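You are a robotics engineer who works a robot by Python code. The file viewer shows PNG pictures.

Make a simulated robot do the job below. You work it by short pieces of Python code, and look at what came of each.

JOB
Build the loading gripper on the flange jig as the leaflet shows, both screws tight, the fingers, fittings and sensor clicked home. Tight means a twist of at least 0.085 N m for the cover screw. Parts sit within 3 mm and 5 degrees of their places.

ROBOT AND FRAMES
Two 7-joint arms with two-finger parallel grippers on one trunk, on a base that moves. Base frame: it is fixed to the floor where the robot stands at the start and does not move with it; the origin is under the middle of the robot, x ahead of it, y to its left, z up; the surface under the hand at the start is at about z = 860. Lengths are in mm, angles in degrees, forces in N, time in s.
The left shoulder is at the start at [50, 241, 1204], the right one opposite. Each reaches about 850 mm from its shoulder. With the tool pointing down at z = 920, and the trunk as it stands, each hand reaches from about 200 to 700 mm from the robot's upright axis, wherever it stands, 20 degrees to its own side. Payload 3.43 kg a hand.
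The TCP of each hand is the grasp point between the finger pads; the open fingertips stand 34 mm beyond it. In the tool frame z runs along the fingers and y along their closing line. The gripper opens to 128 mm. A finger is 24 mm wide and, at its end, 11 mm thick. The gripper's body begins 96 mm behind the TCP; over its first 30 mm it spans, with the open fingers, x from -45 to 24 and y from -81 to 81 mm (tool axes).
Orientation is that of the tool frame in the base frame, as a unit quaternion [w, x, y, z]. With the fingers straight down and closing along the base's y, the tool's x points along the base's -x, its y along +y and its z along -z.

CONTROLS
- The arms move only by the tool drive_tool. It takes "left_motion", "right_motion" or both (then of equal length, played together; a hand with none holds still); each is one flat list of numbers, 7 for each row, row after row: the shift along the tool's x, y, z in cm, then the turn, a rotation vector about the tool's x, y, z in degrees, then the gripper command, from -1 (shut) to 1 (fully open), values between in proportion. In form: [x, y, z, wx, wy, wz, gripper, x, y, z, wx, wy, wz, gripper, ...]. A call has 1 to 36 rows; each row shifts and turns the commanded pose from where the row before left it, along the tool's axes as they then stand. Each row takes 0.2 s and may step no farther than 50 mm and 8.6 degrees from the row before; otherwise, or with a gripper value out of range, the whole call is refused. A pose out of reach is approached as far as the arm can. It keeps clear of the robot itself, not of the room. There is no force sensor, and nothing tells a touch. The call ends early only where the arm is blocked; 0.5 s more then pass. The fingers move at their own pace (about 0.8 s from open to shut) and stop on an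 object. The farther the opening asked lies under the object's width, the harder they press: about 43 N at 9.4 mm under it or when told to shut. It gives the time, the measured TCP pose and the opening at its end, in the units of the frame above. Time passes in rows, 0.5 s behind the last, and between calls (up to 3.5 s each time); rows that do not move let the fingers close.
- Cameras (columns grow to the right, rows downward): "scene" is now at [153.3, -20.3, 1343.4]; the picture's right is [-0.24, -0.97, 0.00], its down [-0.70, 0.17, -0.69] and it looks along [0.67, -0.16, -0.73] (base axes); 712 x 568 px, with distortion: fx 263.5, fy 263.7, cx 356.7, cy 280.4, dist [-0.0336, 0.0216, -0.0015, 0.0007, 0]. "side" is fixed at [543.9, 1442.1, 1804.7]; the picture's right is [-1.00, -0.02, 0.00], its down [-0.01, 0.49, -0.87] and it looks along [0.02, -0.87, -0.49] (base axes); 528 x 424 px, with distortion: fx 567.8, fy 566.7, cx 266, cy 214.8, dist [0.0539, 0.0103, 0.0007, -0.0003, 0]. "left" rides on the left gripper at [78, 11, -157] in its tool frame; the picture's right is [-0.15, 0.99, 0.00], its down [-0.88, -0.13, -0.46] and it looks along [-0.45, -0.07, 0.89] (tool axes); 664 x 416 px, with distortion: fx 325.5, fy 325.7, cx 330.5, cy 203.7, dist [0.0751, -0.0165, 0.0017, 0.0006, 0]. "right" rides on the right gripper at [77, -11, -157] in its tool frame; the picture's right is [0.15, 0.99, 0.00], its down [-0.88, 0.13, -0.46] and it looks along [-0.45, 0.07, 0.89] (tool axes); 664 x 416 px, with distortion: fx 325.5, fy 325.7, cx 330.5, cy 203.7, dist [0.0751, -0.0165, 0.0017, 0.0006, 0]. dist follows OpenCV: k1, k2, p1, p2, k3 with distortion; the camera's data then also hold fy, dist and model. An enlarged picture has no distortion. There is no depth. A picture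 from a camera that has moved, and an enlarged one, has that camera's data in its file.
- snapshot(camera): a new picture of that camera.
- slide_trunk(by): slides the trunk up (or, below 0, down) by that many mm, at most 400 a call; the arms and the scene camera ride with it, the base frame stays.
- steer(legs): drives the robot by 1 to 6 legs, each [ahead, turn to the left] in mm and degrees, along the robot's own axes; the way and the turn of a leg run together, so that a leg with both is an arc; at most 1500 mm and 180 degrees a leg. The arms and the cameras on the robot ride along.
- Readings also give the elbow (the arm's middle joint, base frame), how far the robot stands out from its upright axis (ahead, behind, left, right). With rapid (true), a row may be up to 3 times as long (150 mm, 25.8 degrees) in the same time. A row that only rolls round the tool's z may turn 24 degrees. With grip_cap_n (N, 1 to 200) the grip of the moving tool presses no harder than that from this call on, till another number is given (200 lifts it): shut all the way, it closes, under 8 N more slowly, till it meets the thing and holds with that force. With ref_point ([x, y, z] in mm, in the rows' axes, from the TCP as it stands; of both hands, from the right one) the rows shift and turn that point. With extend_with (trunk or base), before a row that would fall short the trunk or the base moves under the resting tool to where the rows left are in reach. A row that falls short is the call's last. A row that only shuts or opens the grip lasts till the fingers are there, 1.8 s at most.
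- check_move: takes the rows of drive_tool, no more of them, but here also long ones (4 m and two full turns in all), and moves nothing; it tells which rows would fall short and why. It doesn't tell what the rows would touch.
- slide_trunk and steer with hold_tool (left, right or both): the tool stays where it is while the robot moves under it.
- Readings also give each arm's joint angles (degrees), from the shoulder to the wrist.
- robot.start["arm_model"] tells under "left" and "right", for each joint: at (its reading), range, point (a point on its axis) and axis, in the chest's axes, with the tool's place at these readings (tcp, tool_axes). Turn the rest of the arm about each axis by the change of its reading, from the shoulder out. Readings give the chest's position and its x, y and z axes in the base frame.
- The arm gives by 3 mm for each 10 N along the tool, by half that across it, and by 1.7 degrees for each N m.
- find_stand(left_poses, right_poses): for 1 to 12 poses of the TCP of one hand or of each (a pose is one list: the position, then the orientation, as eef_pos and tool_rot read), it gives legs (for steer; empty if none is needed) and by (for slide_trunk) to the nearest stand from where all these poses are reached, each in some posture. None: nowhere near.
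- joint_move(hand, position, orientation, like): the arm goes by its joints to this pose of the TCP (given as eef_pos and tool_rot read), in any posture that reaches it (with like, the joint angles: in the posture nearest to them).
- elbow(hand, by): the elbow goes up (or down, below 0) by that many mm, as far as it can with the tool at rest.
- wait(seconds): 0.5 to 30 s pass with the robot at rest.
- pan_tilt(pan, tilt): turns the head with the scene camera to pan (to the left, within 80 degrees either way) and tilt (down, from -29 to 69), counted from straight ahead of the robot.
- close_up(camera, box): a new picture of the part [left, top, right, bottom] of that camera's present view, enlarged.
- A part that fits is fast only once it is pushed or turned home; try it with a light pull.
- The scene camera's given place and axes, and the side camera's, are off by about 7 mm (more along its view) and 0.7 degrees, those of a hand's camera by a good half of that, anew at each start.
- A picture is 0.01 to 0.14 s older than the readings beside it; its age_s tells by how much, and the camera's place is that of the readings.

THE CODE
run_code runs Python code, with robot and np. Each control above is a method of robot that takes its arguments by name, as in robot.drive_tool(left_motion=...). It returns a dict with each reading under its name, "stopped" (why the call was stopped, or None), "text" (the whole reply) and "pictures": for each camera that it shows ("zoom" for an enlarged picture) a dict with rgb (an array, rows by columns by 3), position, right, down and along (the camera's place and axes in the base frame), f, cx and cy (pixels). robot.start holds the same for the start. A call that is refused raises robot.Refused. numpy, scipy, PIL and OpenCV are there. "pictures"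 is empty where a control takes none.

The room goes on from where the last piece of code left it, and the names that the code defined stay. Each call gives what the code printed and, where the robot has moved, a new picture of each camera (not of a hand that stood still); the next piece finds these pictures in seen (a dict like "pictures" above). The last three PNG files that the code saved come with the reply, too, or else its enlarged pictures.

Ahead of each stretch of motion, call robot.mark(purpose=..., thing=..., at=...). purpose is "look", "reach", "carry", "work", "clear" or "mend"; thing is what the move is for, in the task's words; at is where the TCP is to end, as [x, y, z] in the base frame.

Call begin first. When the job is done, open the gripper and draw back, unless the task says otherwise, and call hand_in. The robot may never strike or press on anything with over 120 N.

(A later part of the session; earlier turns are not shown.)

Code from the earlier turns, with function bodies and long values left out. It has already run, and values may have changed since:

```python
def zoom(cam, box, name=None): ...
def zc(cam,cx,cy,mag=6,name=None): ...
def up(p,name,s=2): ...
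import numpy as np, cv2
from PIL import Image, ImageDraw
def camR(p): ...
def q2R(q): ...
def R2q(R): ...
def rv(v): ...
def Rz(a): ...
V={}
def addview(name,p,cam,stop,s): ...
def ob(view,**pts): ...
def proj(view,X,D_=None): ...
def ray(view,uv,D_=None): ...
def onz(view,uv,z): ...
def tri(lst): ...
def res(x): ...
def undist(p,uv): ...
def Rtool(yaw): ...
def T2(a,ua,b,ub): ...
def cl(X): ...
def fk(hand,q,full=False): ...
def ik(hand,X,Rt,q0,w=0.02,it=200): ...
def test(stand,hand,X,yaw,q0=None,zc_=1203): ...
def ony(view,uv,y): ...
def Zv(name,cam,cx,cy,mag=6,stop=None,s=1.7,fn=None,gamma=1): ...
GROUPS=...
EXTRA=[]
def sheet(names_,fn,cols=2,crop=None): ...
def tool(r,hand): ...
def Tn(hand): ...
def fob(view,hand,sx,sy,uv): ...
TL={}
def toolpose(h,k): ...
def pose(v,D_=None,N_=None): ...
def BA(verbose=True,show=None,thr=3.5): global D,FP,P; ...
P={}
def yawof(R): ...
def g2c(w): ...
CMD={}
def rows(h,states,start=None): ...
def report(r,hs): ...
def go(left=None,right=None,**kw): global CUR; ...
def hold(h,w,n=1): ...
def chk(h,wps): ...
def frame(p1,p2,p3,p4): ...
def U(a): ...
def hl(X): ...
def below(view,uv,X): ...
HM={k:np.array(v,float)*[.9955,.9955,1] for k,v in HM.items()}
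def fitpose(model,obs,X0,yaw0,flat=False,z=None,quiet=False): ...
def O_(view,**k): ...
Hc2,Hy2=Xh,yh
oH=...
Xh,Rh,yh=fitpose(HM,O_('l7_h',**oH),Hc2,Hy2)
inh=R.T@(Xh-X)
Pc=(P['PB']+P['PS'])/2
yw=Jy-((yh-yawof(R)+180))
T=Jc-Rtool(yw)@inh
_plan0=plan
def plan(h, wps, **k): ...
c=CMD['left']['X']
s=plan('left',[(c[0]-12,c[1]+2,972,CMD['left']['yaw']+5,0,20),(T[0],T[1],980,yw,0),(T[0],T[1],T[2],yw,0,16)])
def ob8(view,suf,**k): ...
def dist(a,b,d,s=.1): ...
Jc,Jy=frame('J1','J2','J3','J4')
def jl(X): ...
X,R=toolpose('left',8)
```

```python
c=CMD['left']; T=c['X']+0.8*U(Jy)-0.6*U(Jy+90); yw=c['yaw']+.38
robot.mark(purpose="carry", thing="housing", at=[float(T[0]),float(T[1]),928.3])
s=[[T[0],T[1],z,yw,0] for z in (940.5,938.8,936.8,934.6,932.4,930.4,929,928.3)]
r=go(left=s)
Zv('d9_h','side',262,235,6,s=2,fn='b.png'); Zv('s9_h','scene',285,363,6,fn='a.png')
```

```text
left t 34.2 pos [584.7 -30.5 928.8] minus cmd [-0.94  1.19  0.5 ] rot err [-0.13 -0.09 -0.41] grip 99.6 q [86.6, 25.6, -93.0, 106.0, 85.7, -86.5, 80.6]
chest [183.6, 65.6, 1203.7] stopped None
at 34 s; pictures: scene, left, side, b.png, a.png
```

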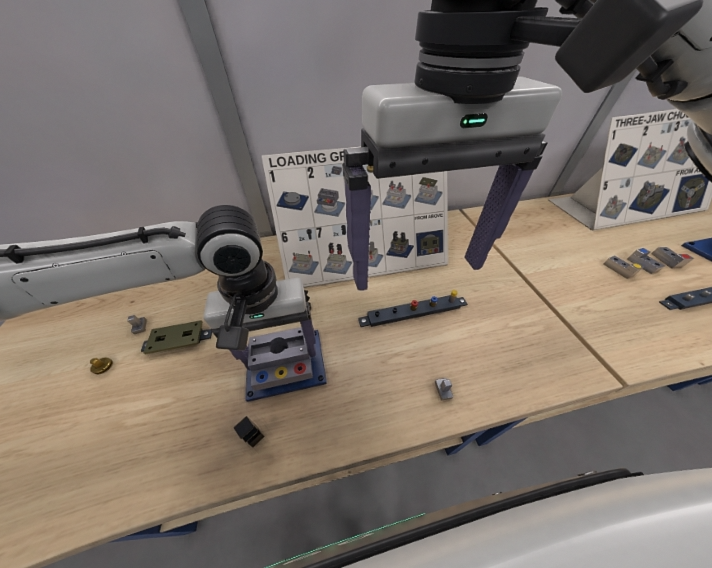

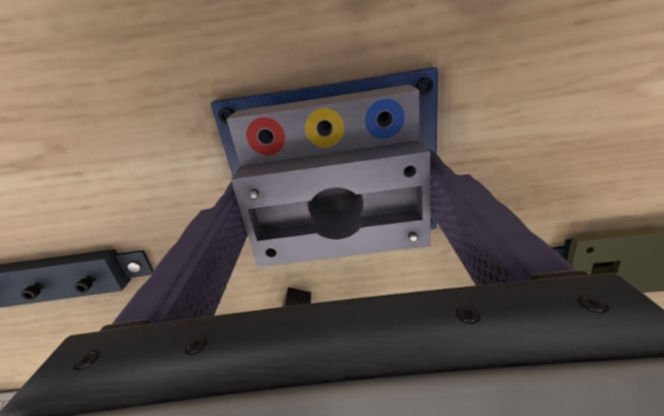

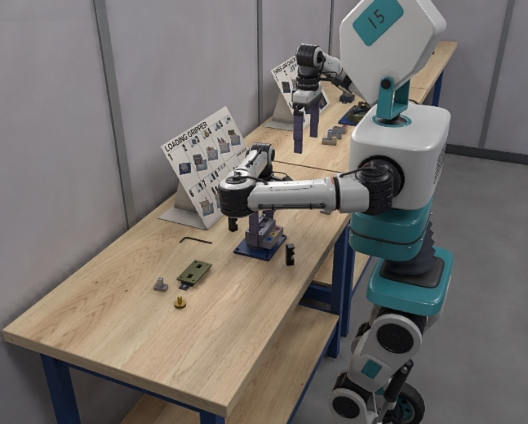

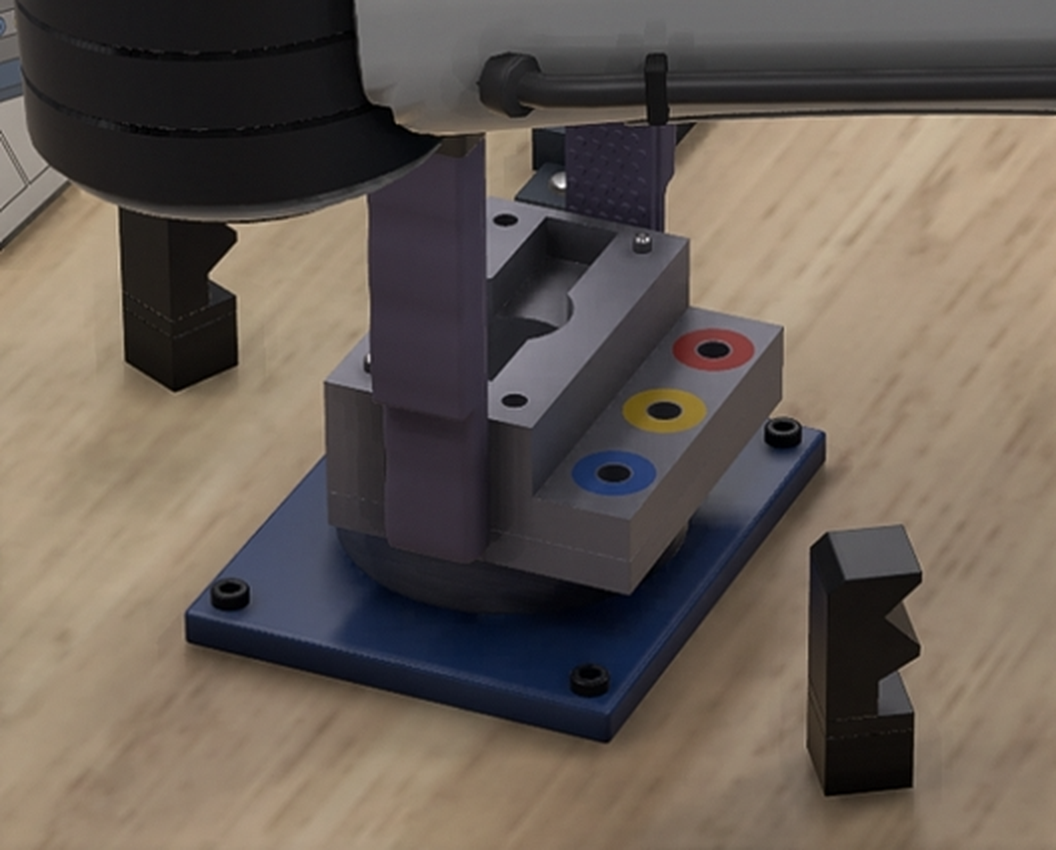

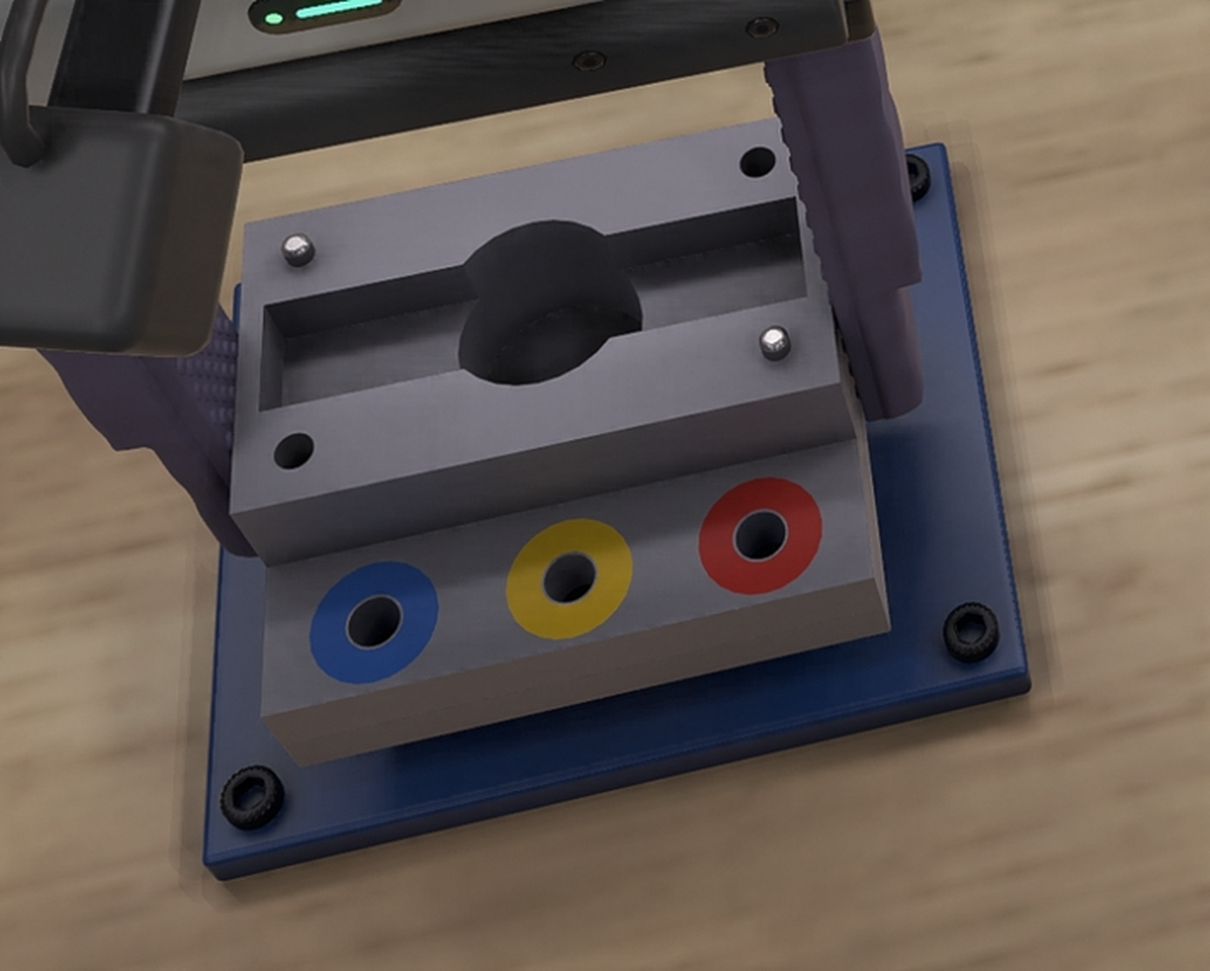

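```python
ob('s9_h',J3=(251,794),J4=(971,628))
ob8('s9_h','_9',H1=(840,382),H2=(230,515),H4=(245,224),HS2=(293,451),HS3=(757,162),LG1=(874,578),LG2=(261,715),PR=(761,535),PY=(569,577),PBl=(374,621))
ob8('d9_h','_9',H1=(690,239),H2=(530,427),H3=(492,198),H4=(326,382),HS2=(514,400),HS3=(505,219),LG1=(783,326),LG2=(630,519),PR=(713,349),PY=(664,410),PBl=(614,472))
GROUPS+= [['H1_9','H2_9','H4_9','HS2_9','HS3_9'],['LG1_9','LG2_9','PR_9','PY_9','PBl_9']]
BA(verbose=False)
Jc,Jy=frame('J1','J2','J3','J4')
for n in ['H1','H2','H4','HS2','HS3','LG1','LG2','PR','PY','PBl']: print(n,jl(P[n+'_9']))
print(P['PT'],P['JAt'],P['H4b'])
```

```text
H1 [-27.98 -49.78 931.19]
H2 [-28.13  50.18 931.14]
H4 [ 27.53  50.13 931.16]
HS2 [-19.13  40.37 931.2 ]
HS3 [ 19.21 -39.81 931.26]
LG1 [-54.09 -49.89 911.27]
LG2 [-53.98  49.92 911.26]
PR [-42.04 -32.03 911.31]
PY [-42.01   0.16 911.31]
PBl [-42.14  32.13 911.32]
[792.86 261.24 887.23] [855.54 190.84 894.89] [842.17  10.56 859.3 ]
at 34 s; pictures: none, as the robot has not moved
```

```python
c=CMD['left']
robot.mark(purpose="clear", thing="housing", at=[float(c['X'][0]),float(c['X'][1]),985])
r=go(left=hold('left',116))
c=CMD['left']; T=P['PT'].copy(); T[2]+=34-9+.5
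robot.mark(purpose="reach", thing="piston", at=[float(x) for x in T])
s=plan('left',[(*c['X'][:2],992,c['yaw'],116,30),(c['X'][0]+50,c['X'][1]+70,992,-21,116),(T[0],T[1],975,-20,32),(*T,-20,32,18)],blend=25); print(len(s)); print(np.round(s[:6]))
r=go(left=s)
Zv('l11_p','left',335,175,5,fn='a.png'); Zv('s11_h','scene',285,363,6,fn='b.png'); Zv('d11_p','side',180,290,6,s=2,fn='c.png')
```

```text
left t 35.0 pos [586.1 -30.2 928.6] minus cmd [0.46 1.49 0.3 ] rot err [-0.13 -0.09 -0.41] grip 115.7 q [86.5, 25.5, -93.1, 105.8, 85.5, -86.5, 80.6]
chest [183.5, 65.7, 1203.6] stopped None
16
[[586. -32. 940. -22. 116.]
 [586. -32. 965. -22. 116.]
 [592. -22. 989. -22. 116.]
 [610.   2. 992. -22. 116.]
 [633.  34. 992. -21. 116.]
 [656.  68. 990. -21.  32.]]
left t 38.6 pos [794.1 262.  911.9] minus cmd [ 1.24  0.76 -0.83] rot err [ 0.02  0.11 -0.04] grip 32.4 q [82.7, 63.4, -90.7, 85.7, 87.3, -82.6, 24.8]
chest [183.9, 66.1, 1207.9] stopped None
at 39 s; pictures: scene, left, side, a.png, b.png, c.png
```

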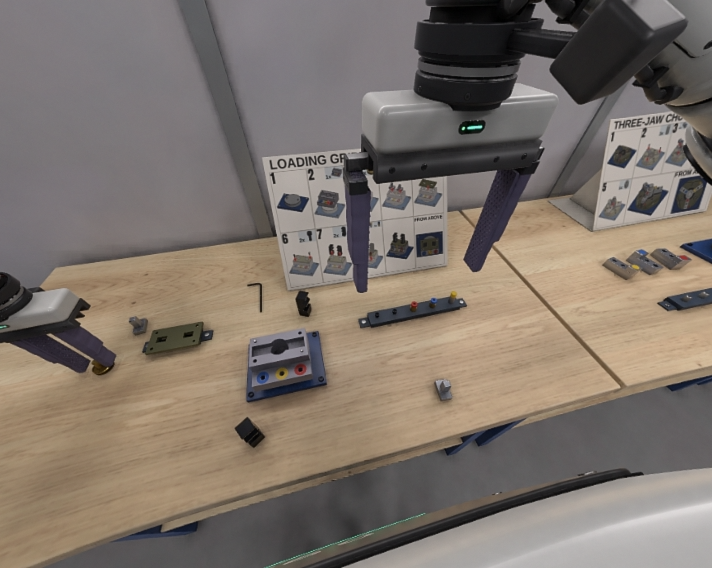

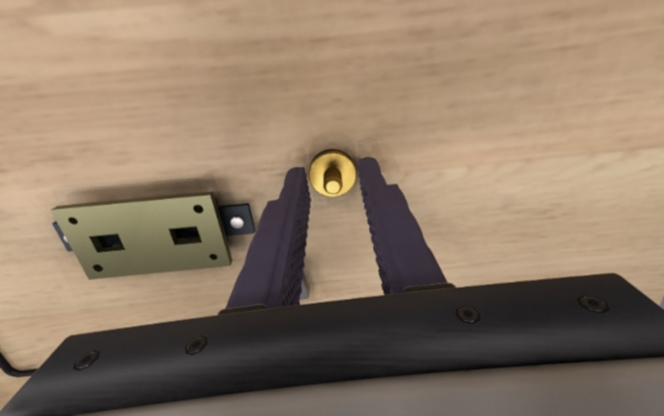

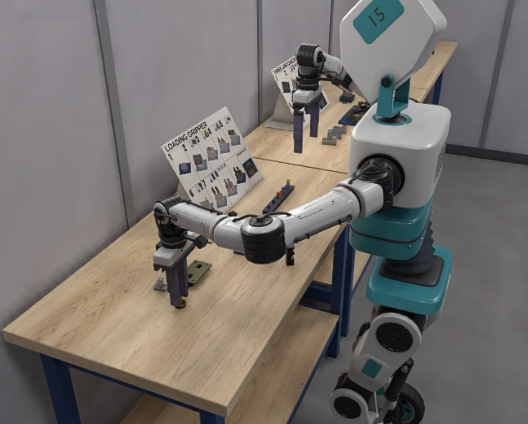

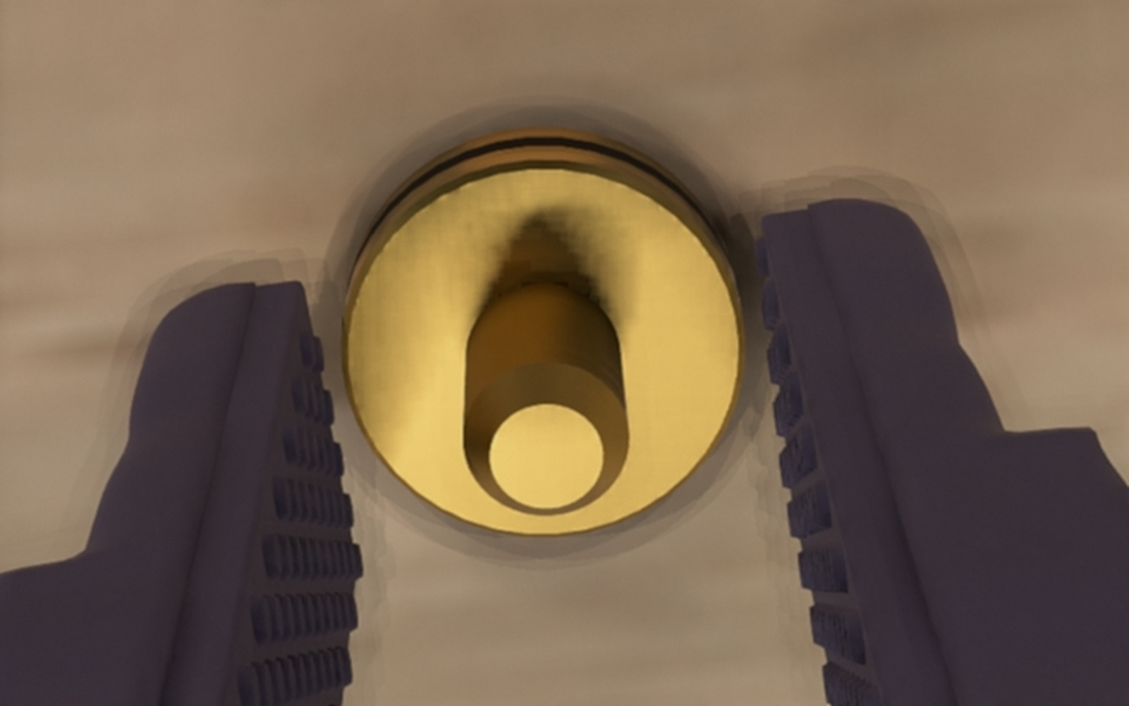

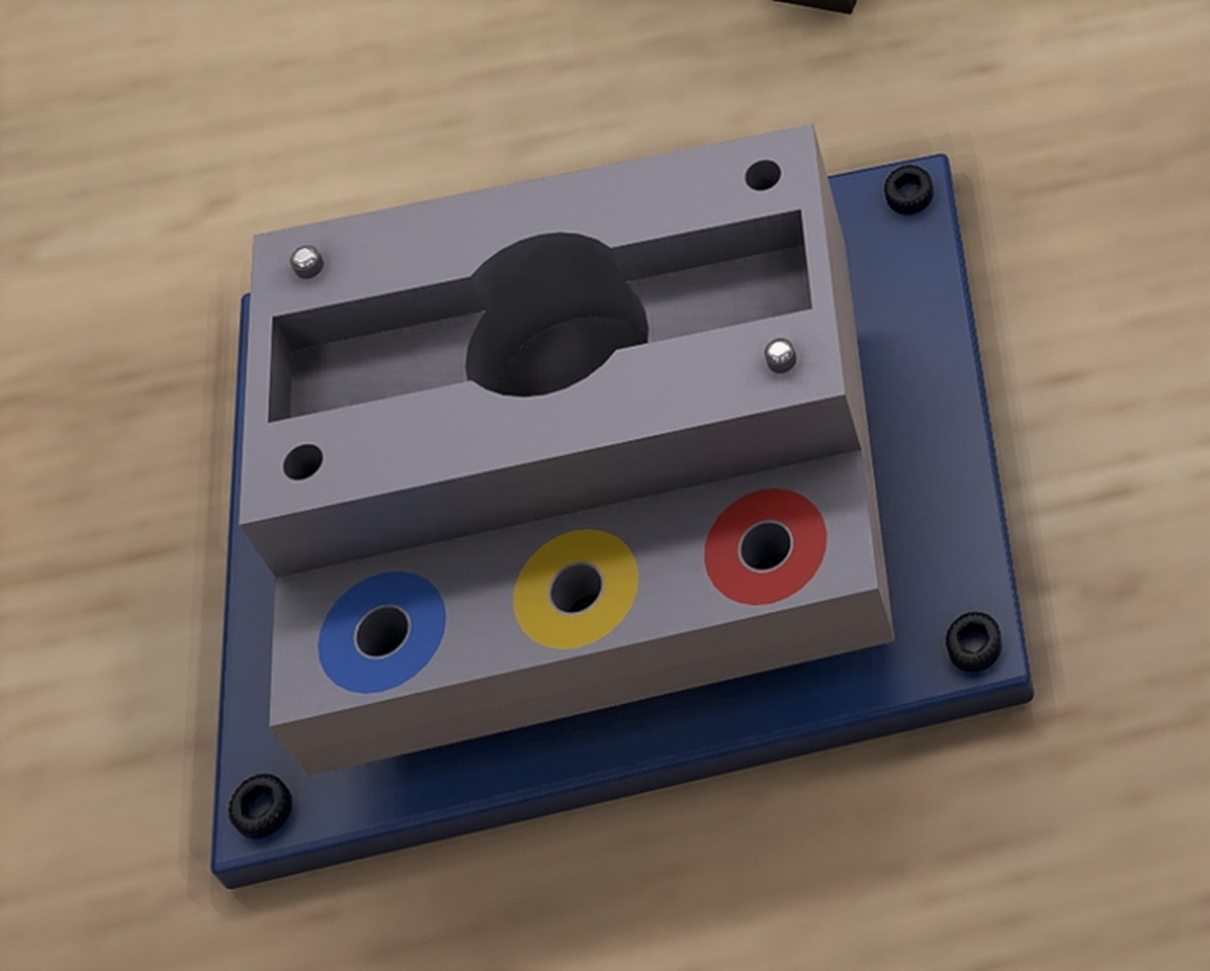

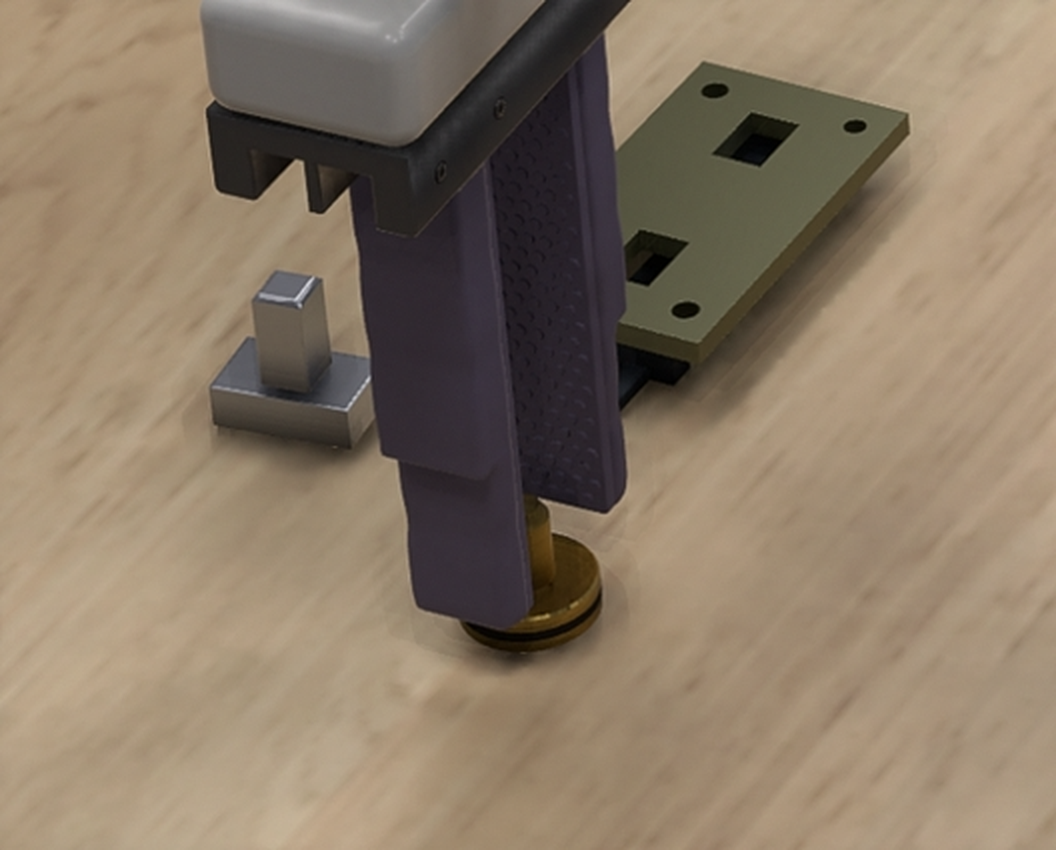

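```python
ob('l11_p',PT=(546,457)); fob('l11_p','left',1,-1,(302,282)); fob('l11_p','left',1,1,(762,214)); fob('d11_p','left',1,-1,(606,513))
ob('s11_h',J2=(908,184),J3=(259,802),J4=(973,638))
ob8('s11_h','_A',H1=(844,394),H2=(239,524),H3=(812,125),H4=(254,235),HS2=(302,461),HS3=(763,175),LG1=(878,589),LG2=(271,725),PR=(765,546),PY=(576,587),PBl=(382,631))
Zv('l11_c','left',150,230,3,fn='a.png')
Xp=onz('l11_p',(546,457),P['PT'][2]); X,R=toolpose('left',11); print(Xp,R.T@(Xp-X))
print('disc',onz('l11_p',(341,340),869),onz('l11_p',(745,350),869),onz('l11_p',(545,535),869.3),'stem',onz('l11_p',(463,437),883),onz('l11_p',(629,437),883))
```

```text
[794.47 261.08 887.23] [-0.71 -0.73 24.67]
disc [785.47 248.27 869.  ] [801.01 275.26 869.  ] [807.46 254.32 869.3 ] stem [791.85 255.69 883.  ] [797.61 266.31 883.  ]
at 39 s; pictures: a.png
```

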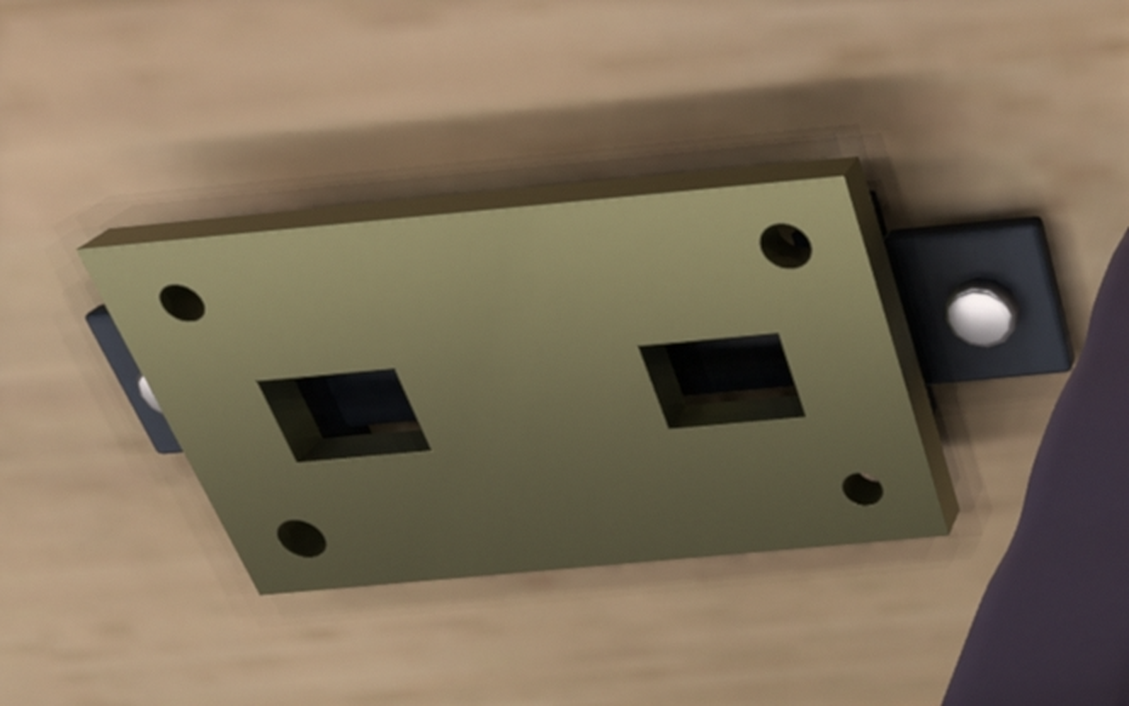

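```python
ob('l11_c',CV4=(78,249),CV3=(845,176),CV2=(260,595),CV1=(948,534),CVn1=(182,302),CVn3=(786,245),CVn2=(302,538),CVn4=(863,489))
robot.mark(purpose="reach", thing="piston", at=[float(x) for x in CMD['left']['X']])
r=go(left=hold('left',0))
c=CMD['left']
robot.mark(purpose="carry", thing="piston", at=[float(c['X'][0]),float(c['X'][1]),935])
r=go(left=plan('left',[(*c['X'][:2],935,c['yaw'],0,10)]))
Zv('l13_p','left',335,175,5,fn='a.png'); Zv('d13_p','side',180,290,6,s=2,fn='c.png')
```

```text
left t 39.4 pos [794.2 262.  911.9] minus cmd [ 1.34  0.76 -0.83] rot err [ 0.    0.   -0.04] grip 10.7 q [82.7, 63.5, -90.7, 85.7, 87.3, -82.6, 24.8]
chest [184.0, 66.0, 1207.9] stopped None
left t 40.4 pos [794.5 262.4 935.3] minus cmd [1.64 1.16 0.3 ] rot err [ 0.    0.   -0.04] grip 10.7 q [84.7, 63.8, -89.3, 86.3, 87.9, -85.8, 24.9]
chest [184.0, 66.0, 1207.9] stopped None
at 40 s; pictures: scene, left, side, a.png, c.png
```

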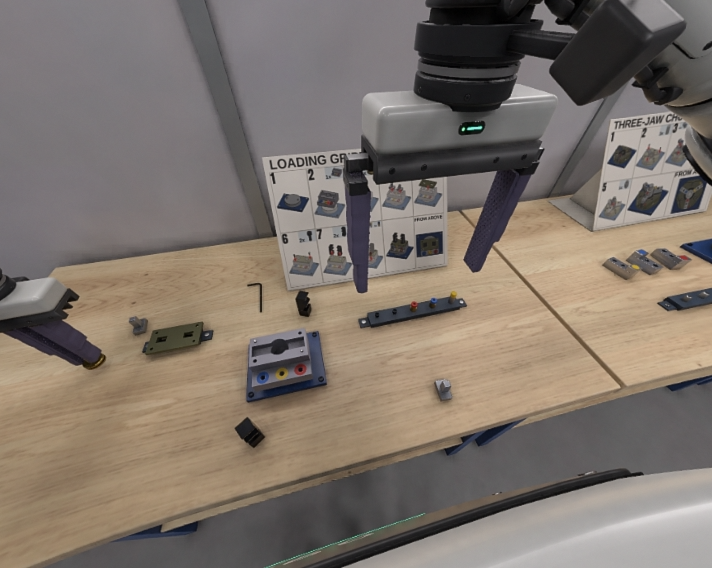

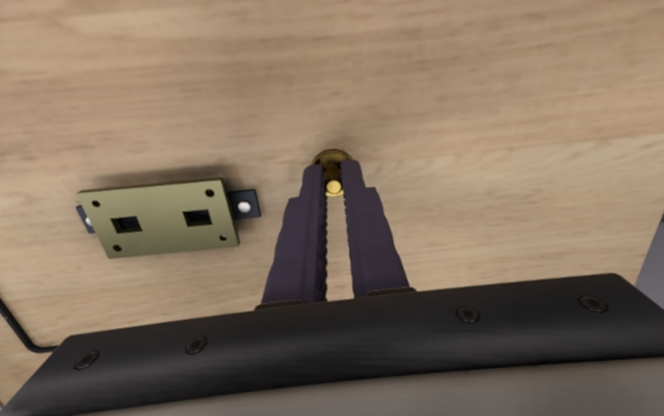

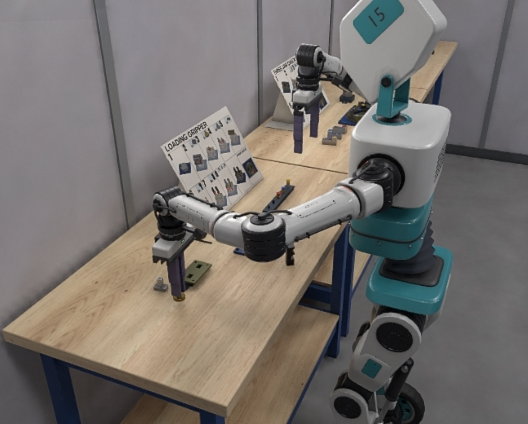

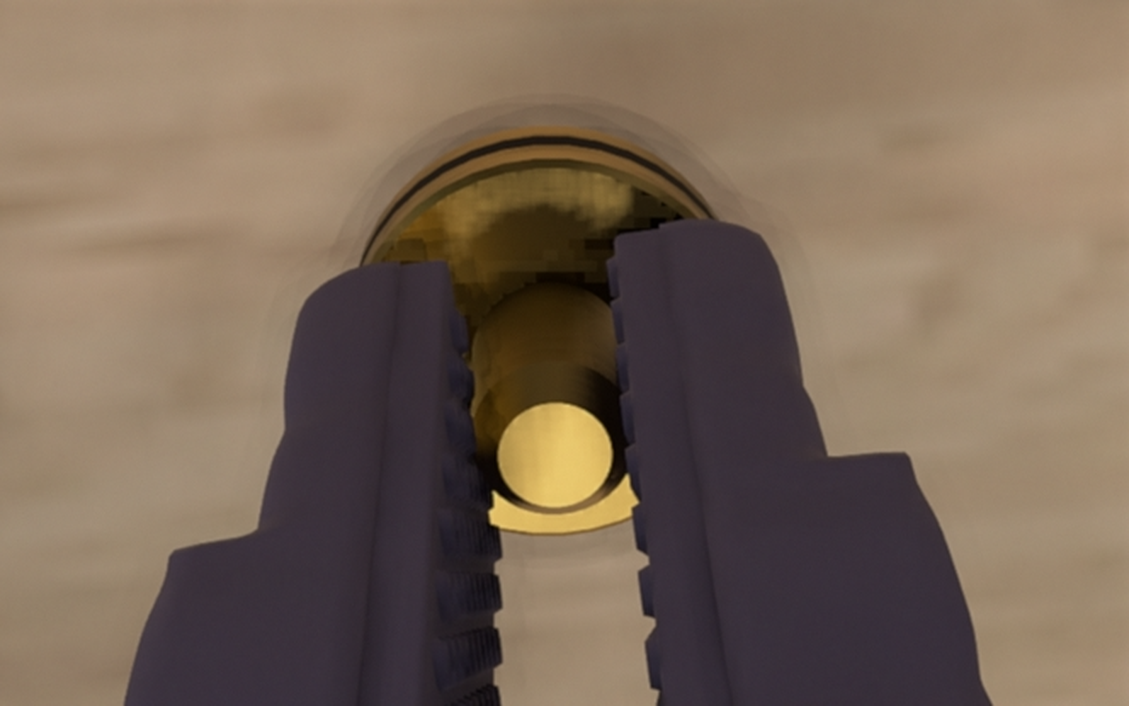

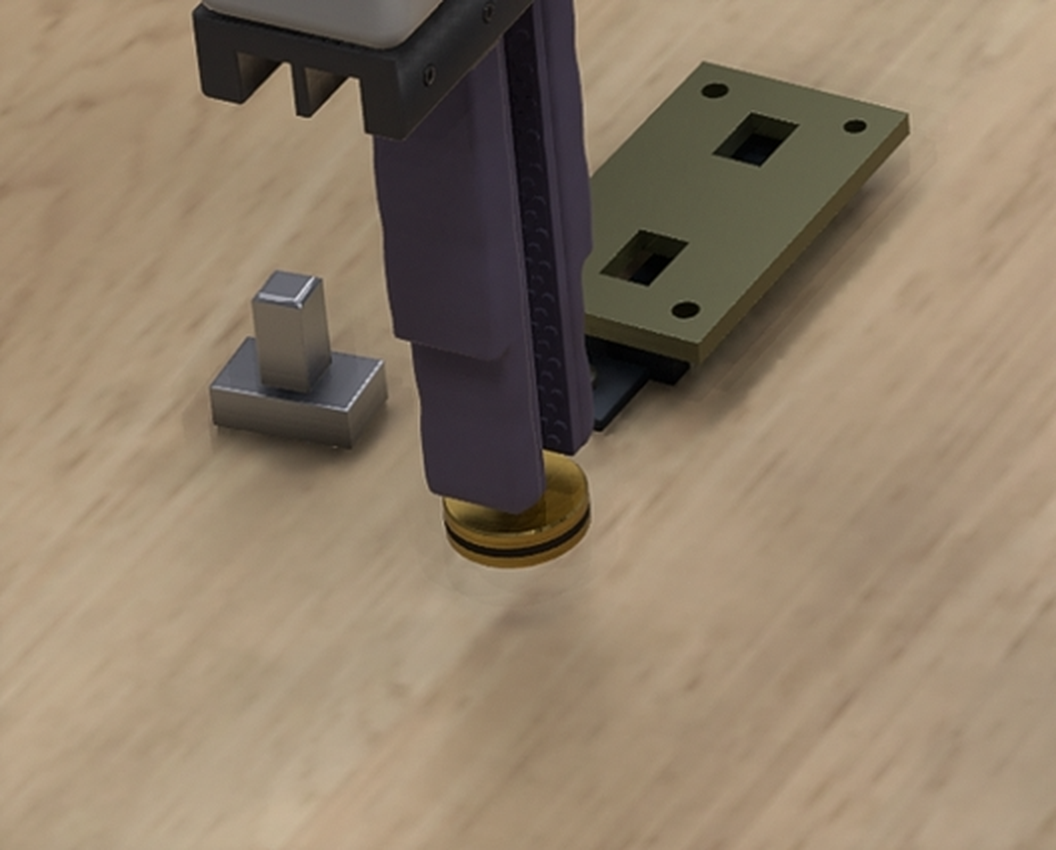

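```python
def intool(view,uv,zt):
    v=V[view]; X,R=toolpose(v['cam'],v['stop']); C,d=ray(view,uv); C=R.T@(C-X); d=R.T@d; return C+d*(zt-C[2])/d[2]
BA(verbose=False)
Jc,Jy=frame('J1','J2','J3','J4')
X,R=toolpose('left',11); zt=(R.T@(P['PT']-X))[2]; inh=intool('l13_p',(555,455),zt); print(inh,P['PT'])
yw=-22.5; T=Jc-Rtool(yw)@inh+np.array([.5,-.9,0]); T[2]=931.2+3.5+28+inh[2]+.5; print(T)
c=CMD['left']['X']
robot.mark(purpose="carry", thing="piston", at=[float(x) for x in T])
s=plan('left',[(c[0]-30,c[1]-40,1003,-20.5,0),(T[0],T[1],1010,yw,0),(*T,yw,0,12)],blend=25); print(len(s))
r=go(left=s)
Zv('l14_h','left',335,135,2.3,fn='a.png'); Zv('s14_h','scene',283,352,6,fn='b.png'); Zv('d14_h','side',262,225,6,s=2,fn='c.png')
```

```text
[-0.26 -0.11 23.88] [793.45 261.25 887.55]
[590.05 -33.08 987.08]
13
left t 43.3 pos [588.1 -31.6 984.1] minus cmd [-1.95  1.48 -2.98] rot err [0.13 0.09 0.13] grip 10.7 q [91.3, 25.6, -89.0, 105.3, 91.7, -91.3, 79.9]
chest [183.9, 65.1, 1206.5] stopped None
at 43 s; pictures: scene, left, side, a.png, b.png, c.png
```

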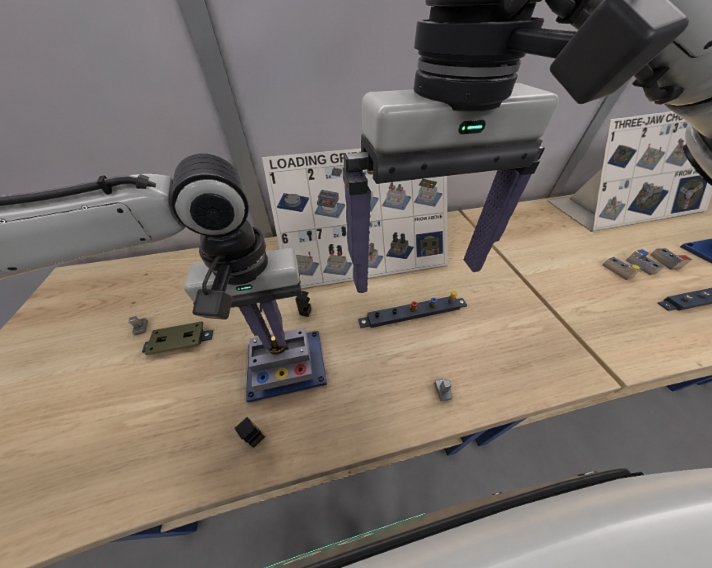

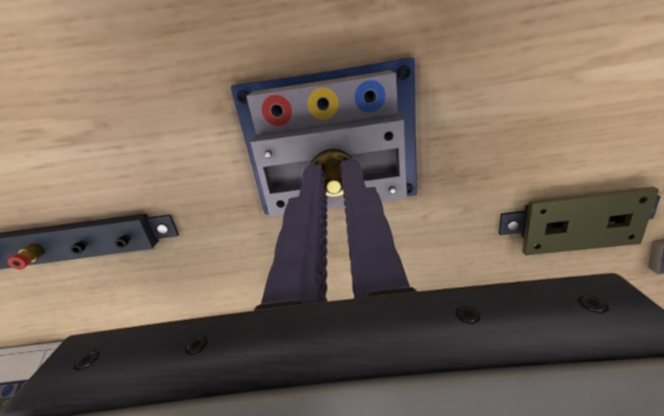

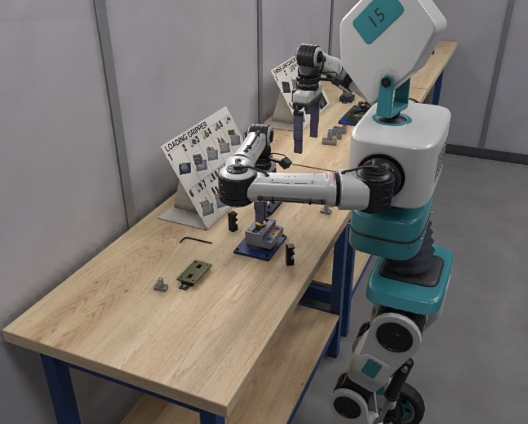

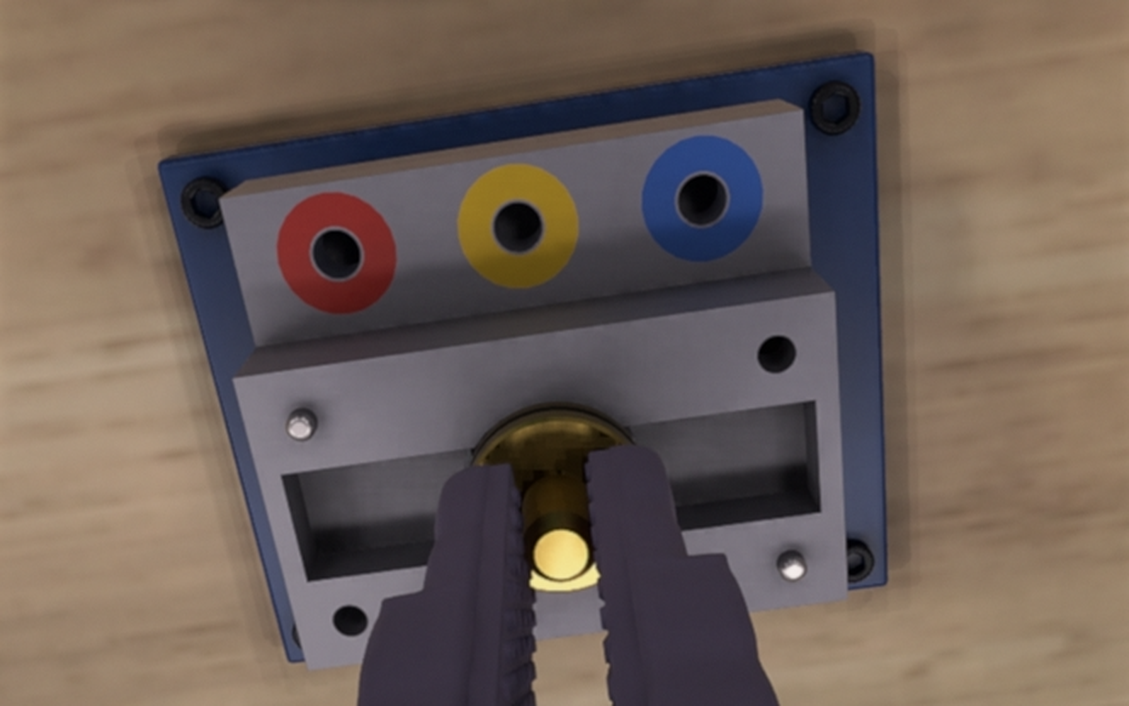

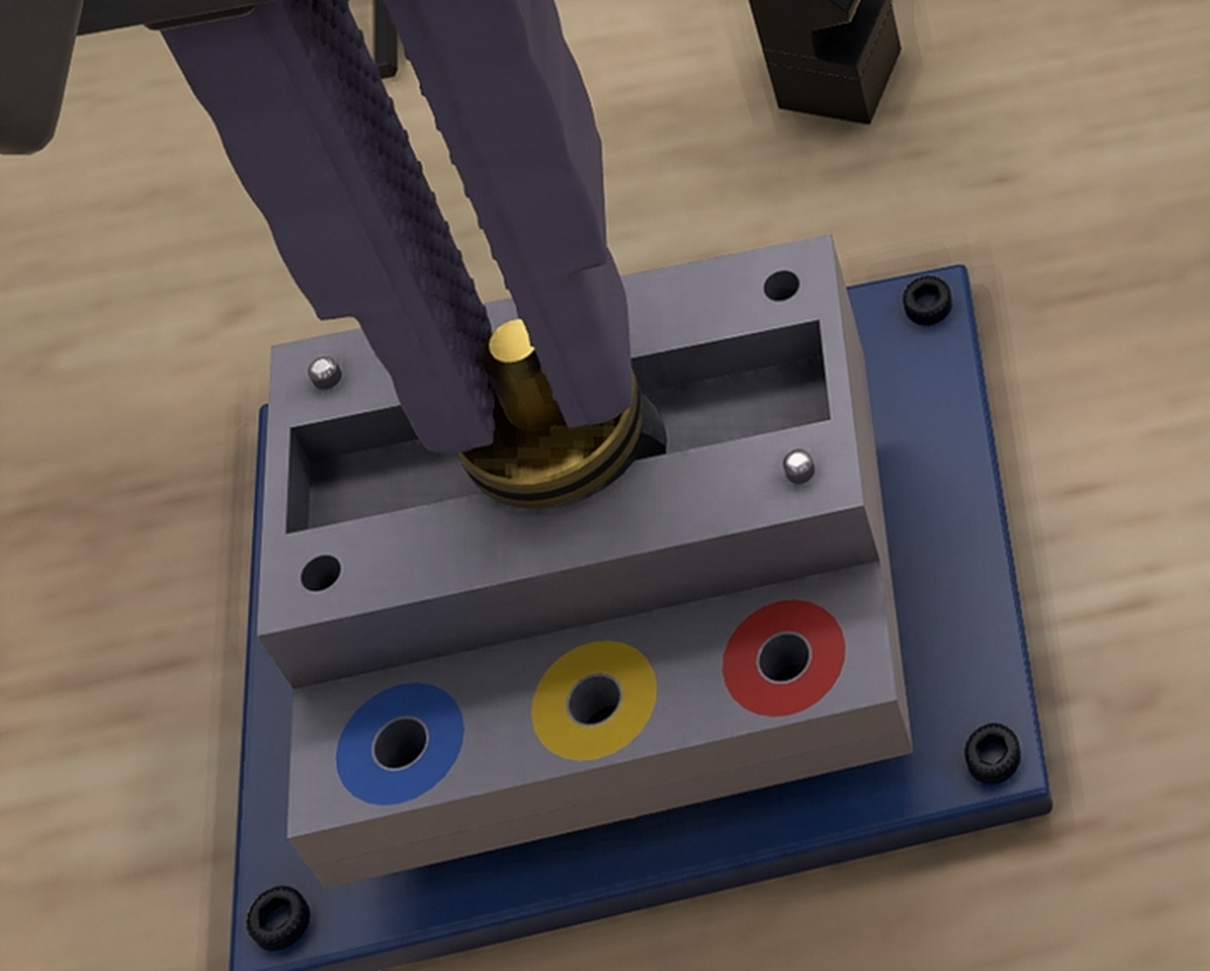

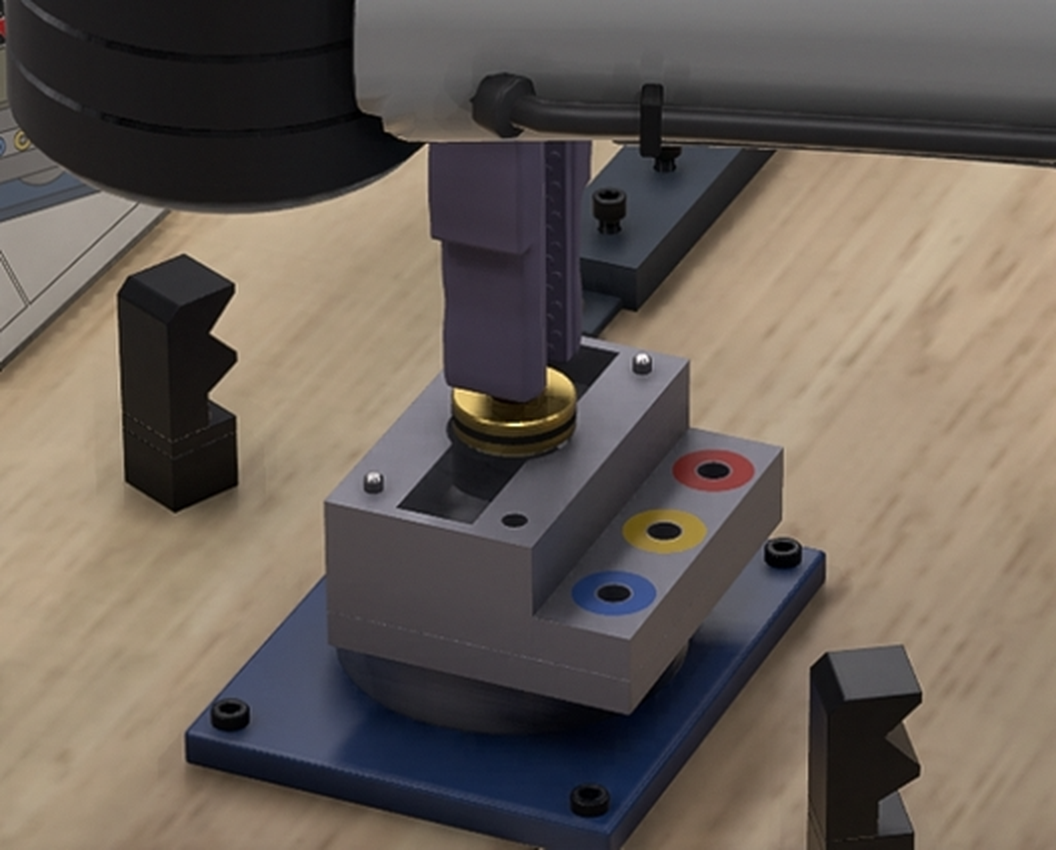

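```python
ob8('l14_h','_A',H1=(233,379),H2=(834,291),H3=(308,669),H4=(847,599),HS2=(777,354),HS3=(350,620),LG1=(220,199),LG2=(803,109),PR=(336,253),PY=(518,226),PBl=(703,198))
ob('l14_h',J3=(836,108),PT_14=(561,554))
ob8('s14_h','_A',H1=(863,506),H2=(258,636),H3=(831,235),H4=(272,346),HS2=(320,572),HS3=(781,286),LG1=(897,700),LG2=(289,837),PR=(784,658),PY=(595,699),PBl=(400,743))
ob('s14_h',J2=(927,295),J3=(277,914),J4=(993,750),PT_14=(513,341))
ob8('d14_h','_A',H1=(690,360),H2=(530,547),H4=(326,502),HS2=(514,520),LG1=(783,447),LG2=(630,640),PR=(713,470),PY=(664,531),PBl=(614,593))
GROUPS+= [['H1_A','H2_A','H3_A','H4_A','HS2_A','HS3_A'],['LG1_A','LG2_A','PR_A','PY_A','PBl_A']]
BA(verbose=False)
Jc,Jy=frame('J1','J2','J3','J4')
for n in ['H1','H2','H3','H4','HS2','HS3','LG1','LG2','PR','PY','PBl']: print(n,jl(P[n+'_A']))
X,R=toolpose('left',14); print('tool',X,'tool-cmd',X-CMD['left']['X'],TL[('left',14)], 'tilt',np.degrees(R[:,2]))
print('PT',jl(P['PT_14']),R.T@(P['PT_14']-X), 'by inh',jl(X+R@inh))
def overlay(view,curves,fn,crop=None,sc=1):
    im=V[view]['im'].copy(); 
    if crop: im=im.crop(crop); o=np.array(crop[:2])
    else: o=np.zeros(2)
    im=im.resize((int(im.width*sc),int(im.height*sc)),Image.LANCZOS); d=ImageDraw.Draw(im)
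    for k,c in enumerate(curves):
        u=(proj(view,np.array(c))-o+.5)*sc-.5; d.line([tuple(x) for x in u],fill=[(255,0,0),(0,255,0),(0,200,255),(255,0,255),(255,255,0)][k%5],width=1)
    im.save(fn)
def circ(c,r,R=np.eye(3),n=48): return [np.array(c)+R@np.array([r*np.cos(t),r*np.sin(t),0]) for t in np.linspace(0,2*np.pi,n+1)]
pt=X+R@inh; dn=R[:,2]
cs=[circ(pt,4),circ(pt+dn*18.7,15.6),circ(pt+dn*27.2,15.6),circ([Jc[0],Jc[1],P['H1_A'][2]],16)]
overlay('d14_h',cs,'a.png',(420,330,620,490),5); overlay('s14_h',cs,'b.png',(420,300,700,530),4); overlay('l14_h',cs,'c.png',(440,380,680,610),4)
```

```text
H1 [-27.95 -49.88 931.09]
H2 [-28.    49.82 931.1 ]
H3 [ 27.79 -49.87 931.13]
H4 [ 27.78  49.81 931.11]
HS2 [-18.98  40.04 931.17]
HS3 [ 18.99 -40.04 931.14]
LG1 [-53.98 -49.98 911.01]
LG2 [-54.    49.67 911.03]
PR [-42.1  -32.07 911.12]
PY [-41.99  -0.11 911.09]
PBl [-42.13  32.   911.12]
tool [588.7  -31.01 984.32] tool-cmd [-1.35  2.07 -2.76] [ 0.6   0.59  0.22 -0.   -0.02 -0.02] tilt [ -0.07   0.13 -57.3 ]
PT [ -2.1    0.95 962.27] [ 0.6  -0.02 22.05] by inh [ -1.24   0.87 960.44]
at 43 s; pictures: a.png, b.png, c.png
```

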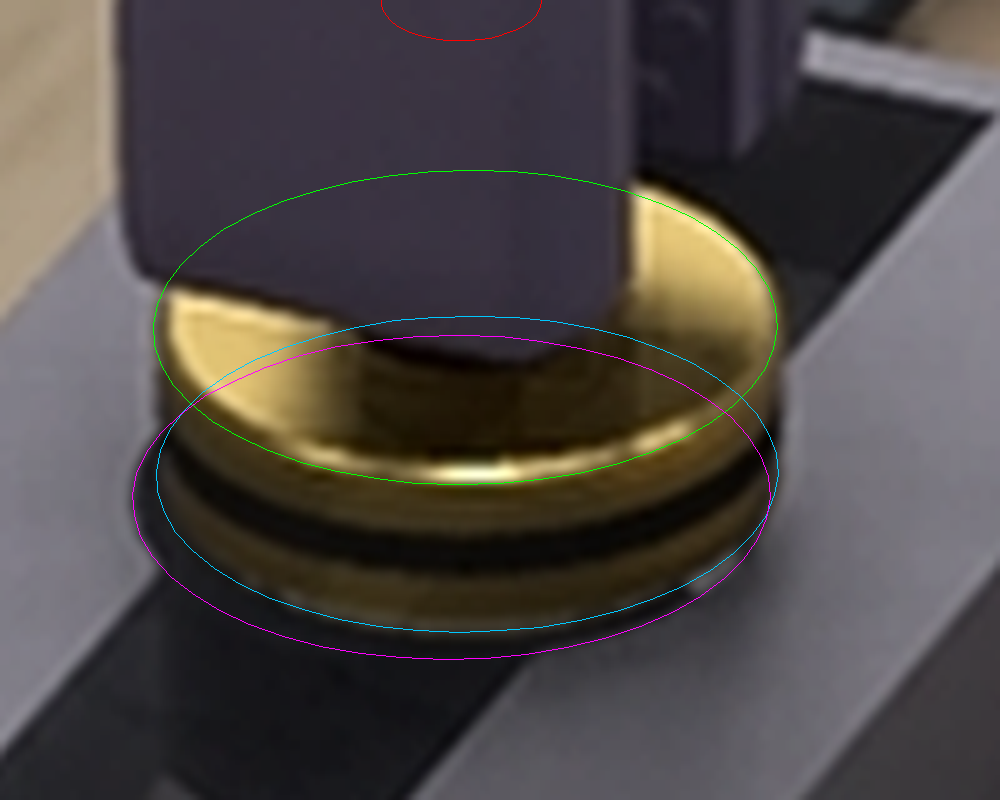

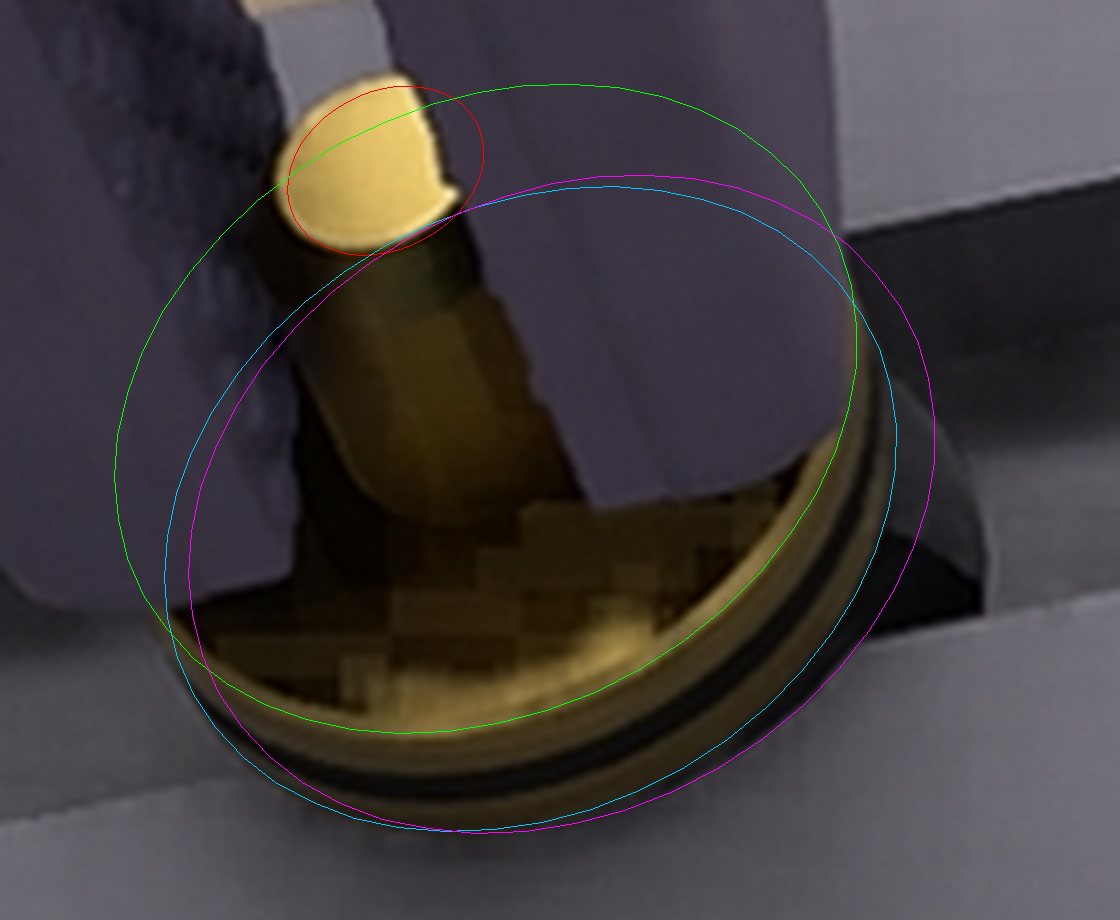

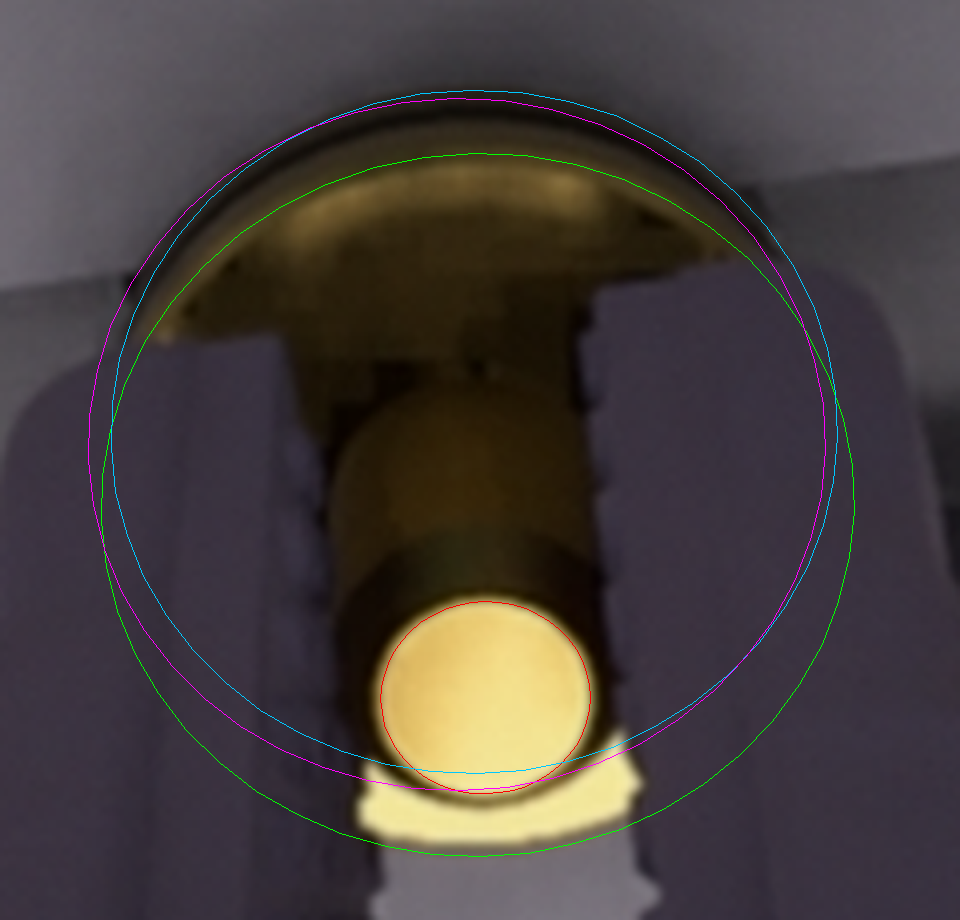

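```python
c=CMD['left']; T=c['X']+1.4*U(Jy)-0.9*U(Jy+90); yw=c['yaw']
robot.mark(purpose="carry", thing="piston", at=[float(T[0]),float(T[1]),967])
s=[[T[0],T[1],z,yw,0] for z in (987,986.4,985,983,980.5,977.5,974.5,971.5,969.5,969)]
r=go(left=s)
Zv('l15_h','left',335,135,2.3,fn='a.png'); Zv('d15_h','side',262,225,6,s=2,fn='c.png')
```

```text
left t 45.4 pos [590.3 -33.5 970.8] minus cmd [-0.69  0.95  1.8 ] rot err [0.25 0.07 0.13] grip 10.7 q [89.8, 25.1, -89.9, 104.7, 89.9, -90.2, 79.7]
chest [183.5, 65.4, 1206.6] stopped None
at 45 s; pictures: scene, left, side, a.png, c.png
```

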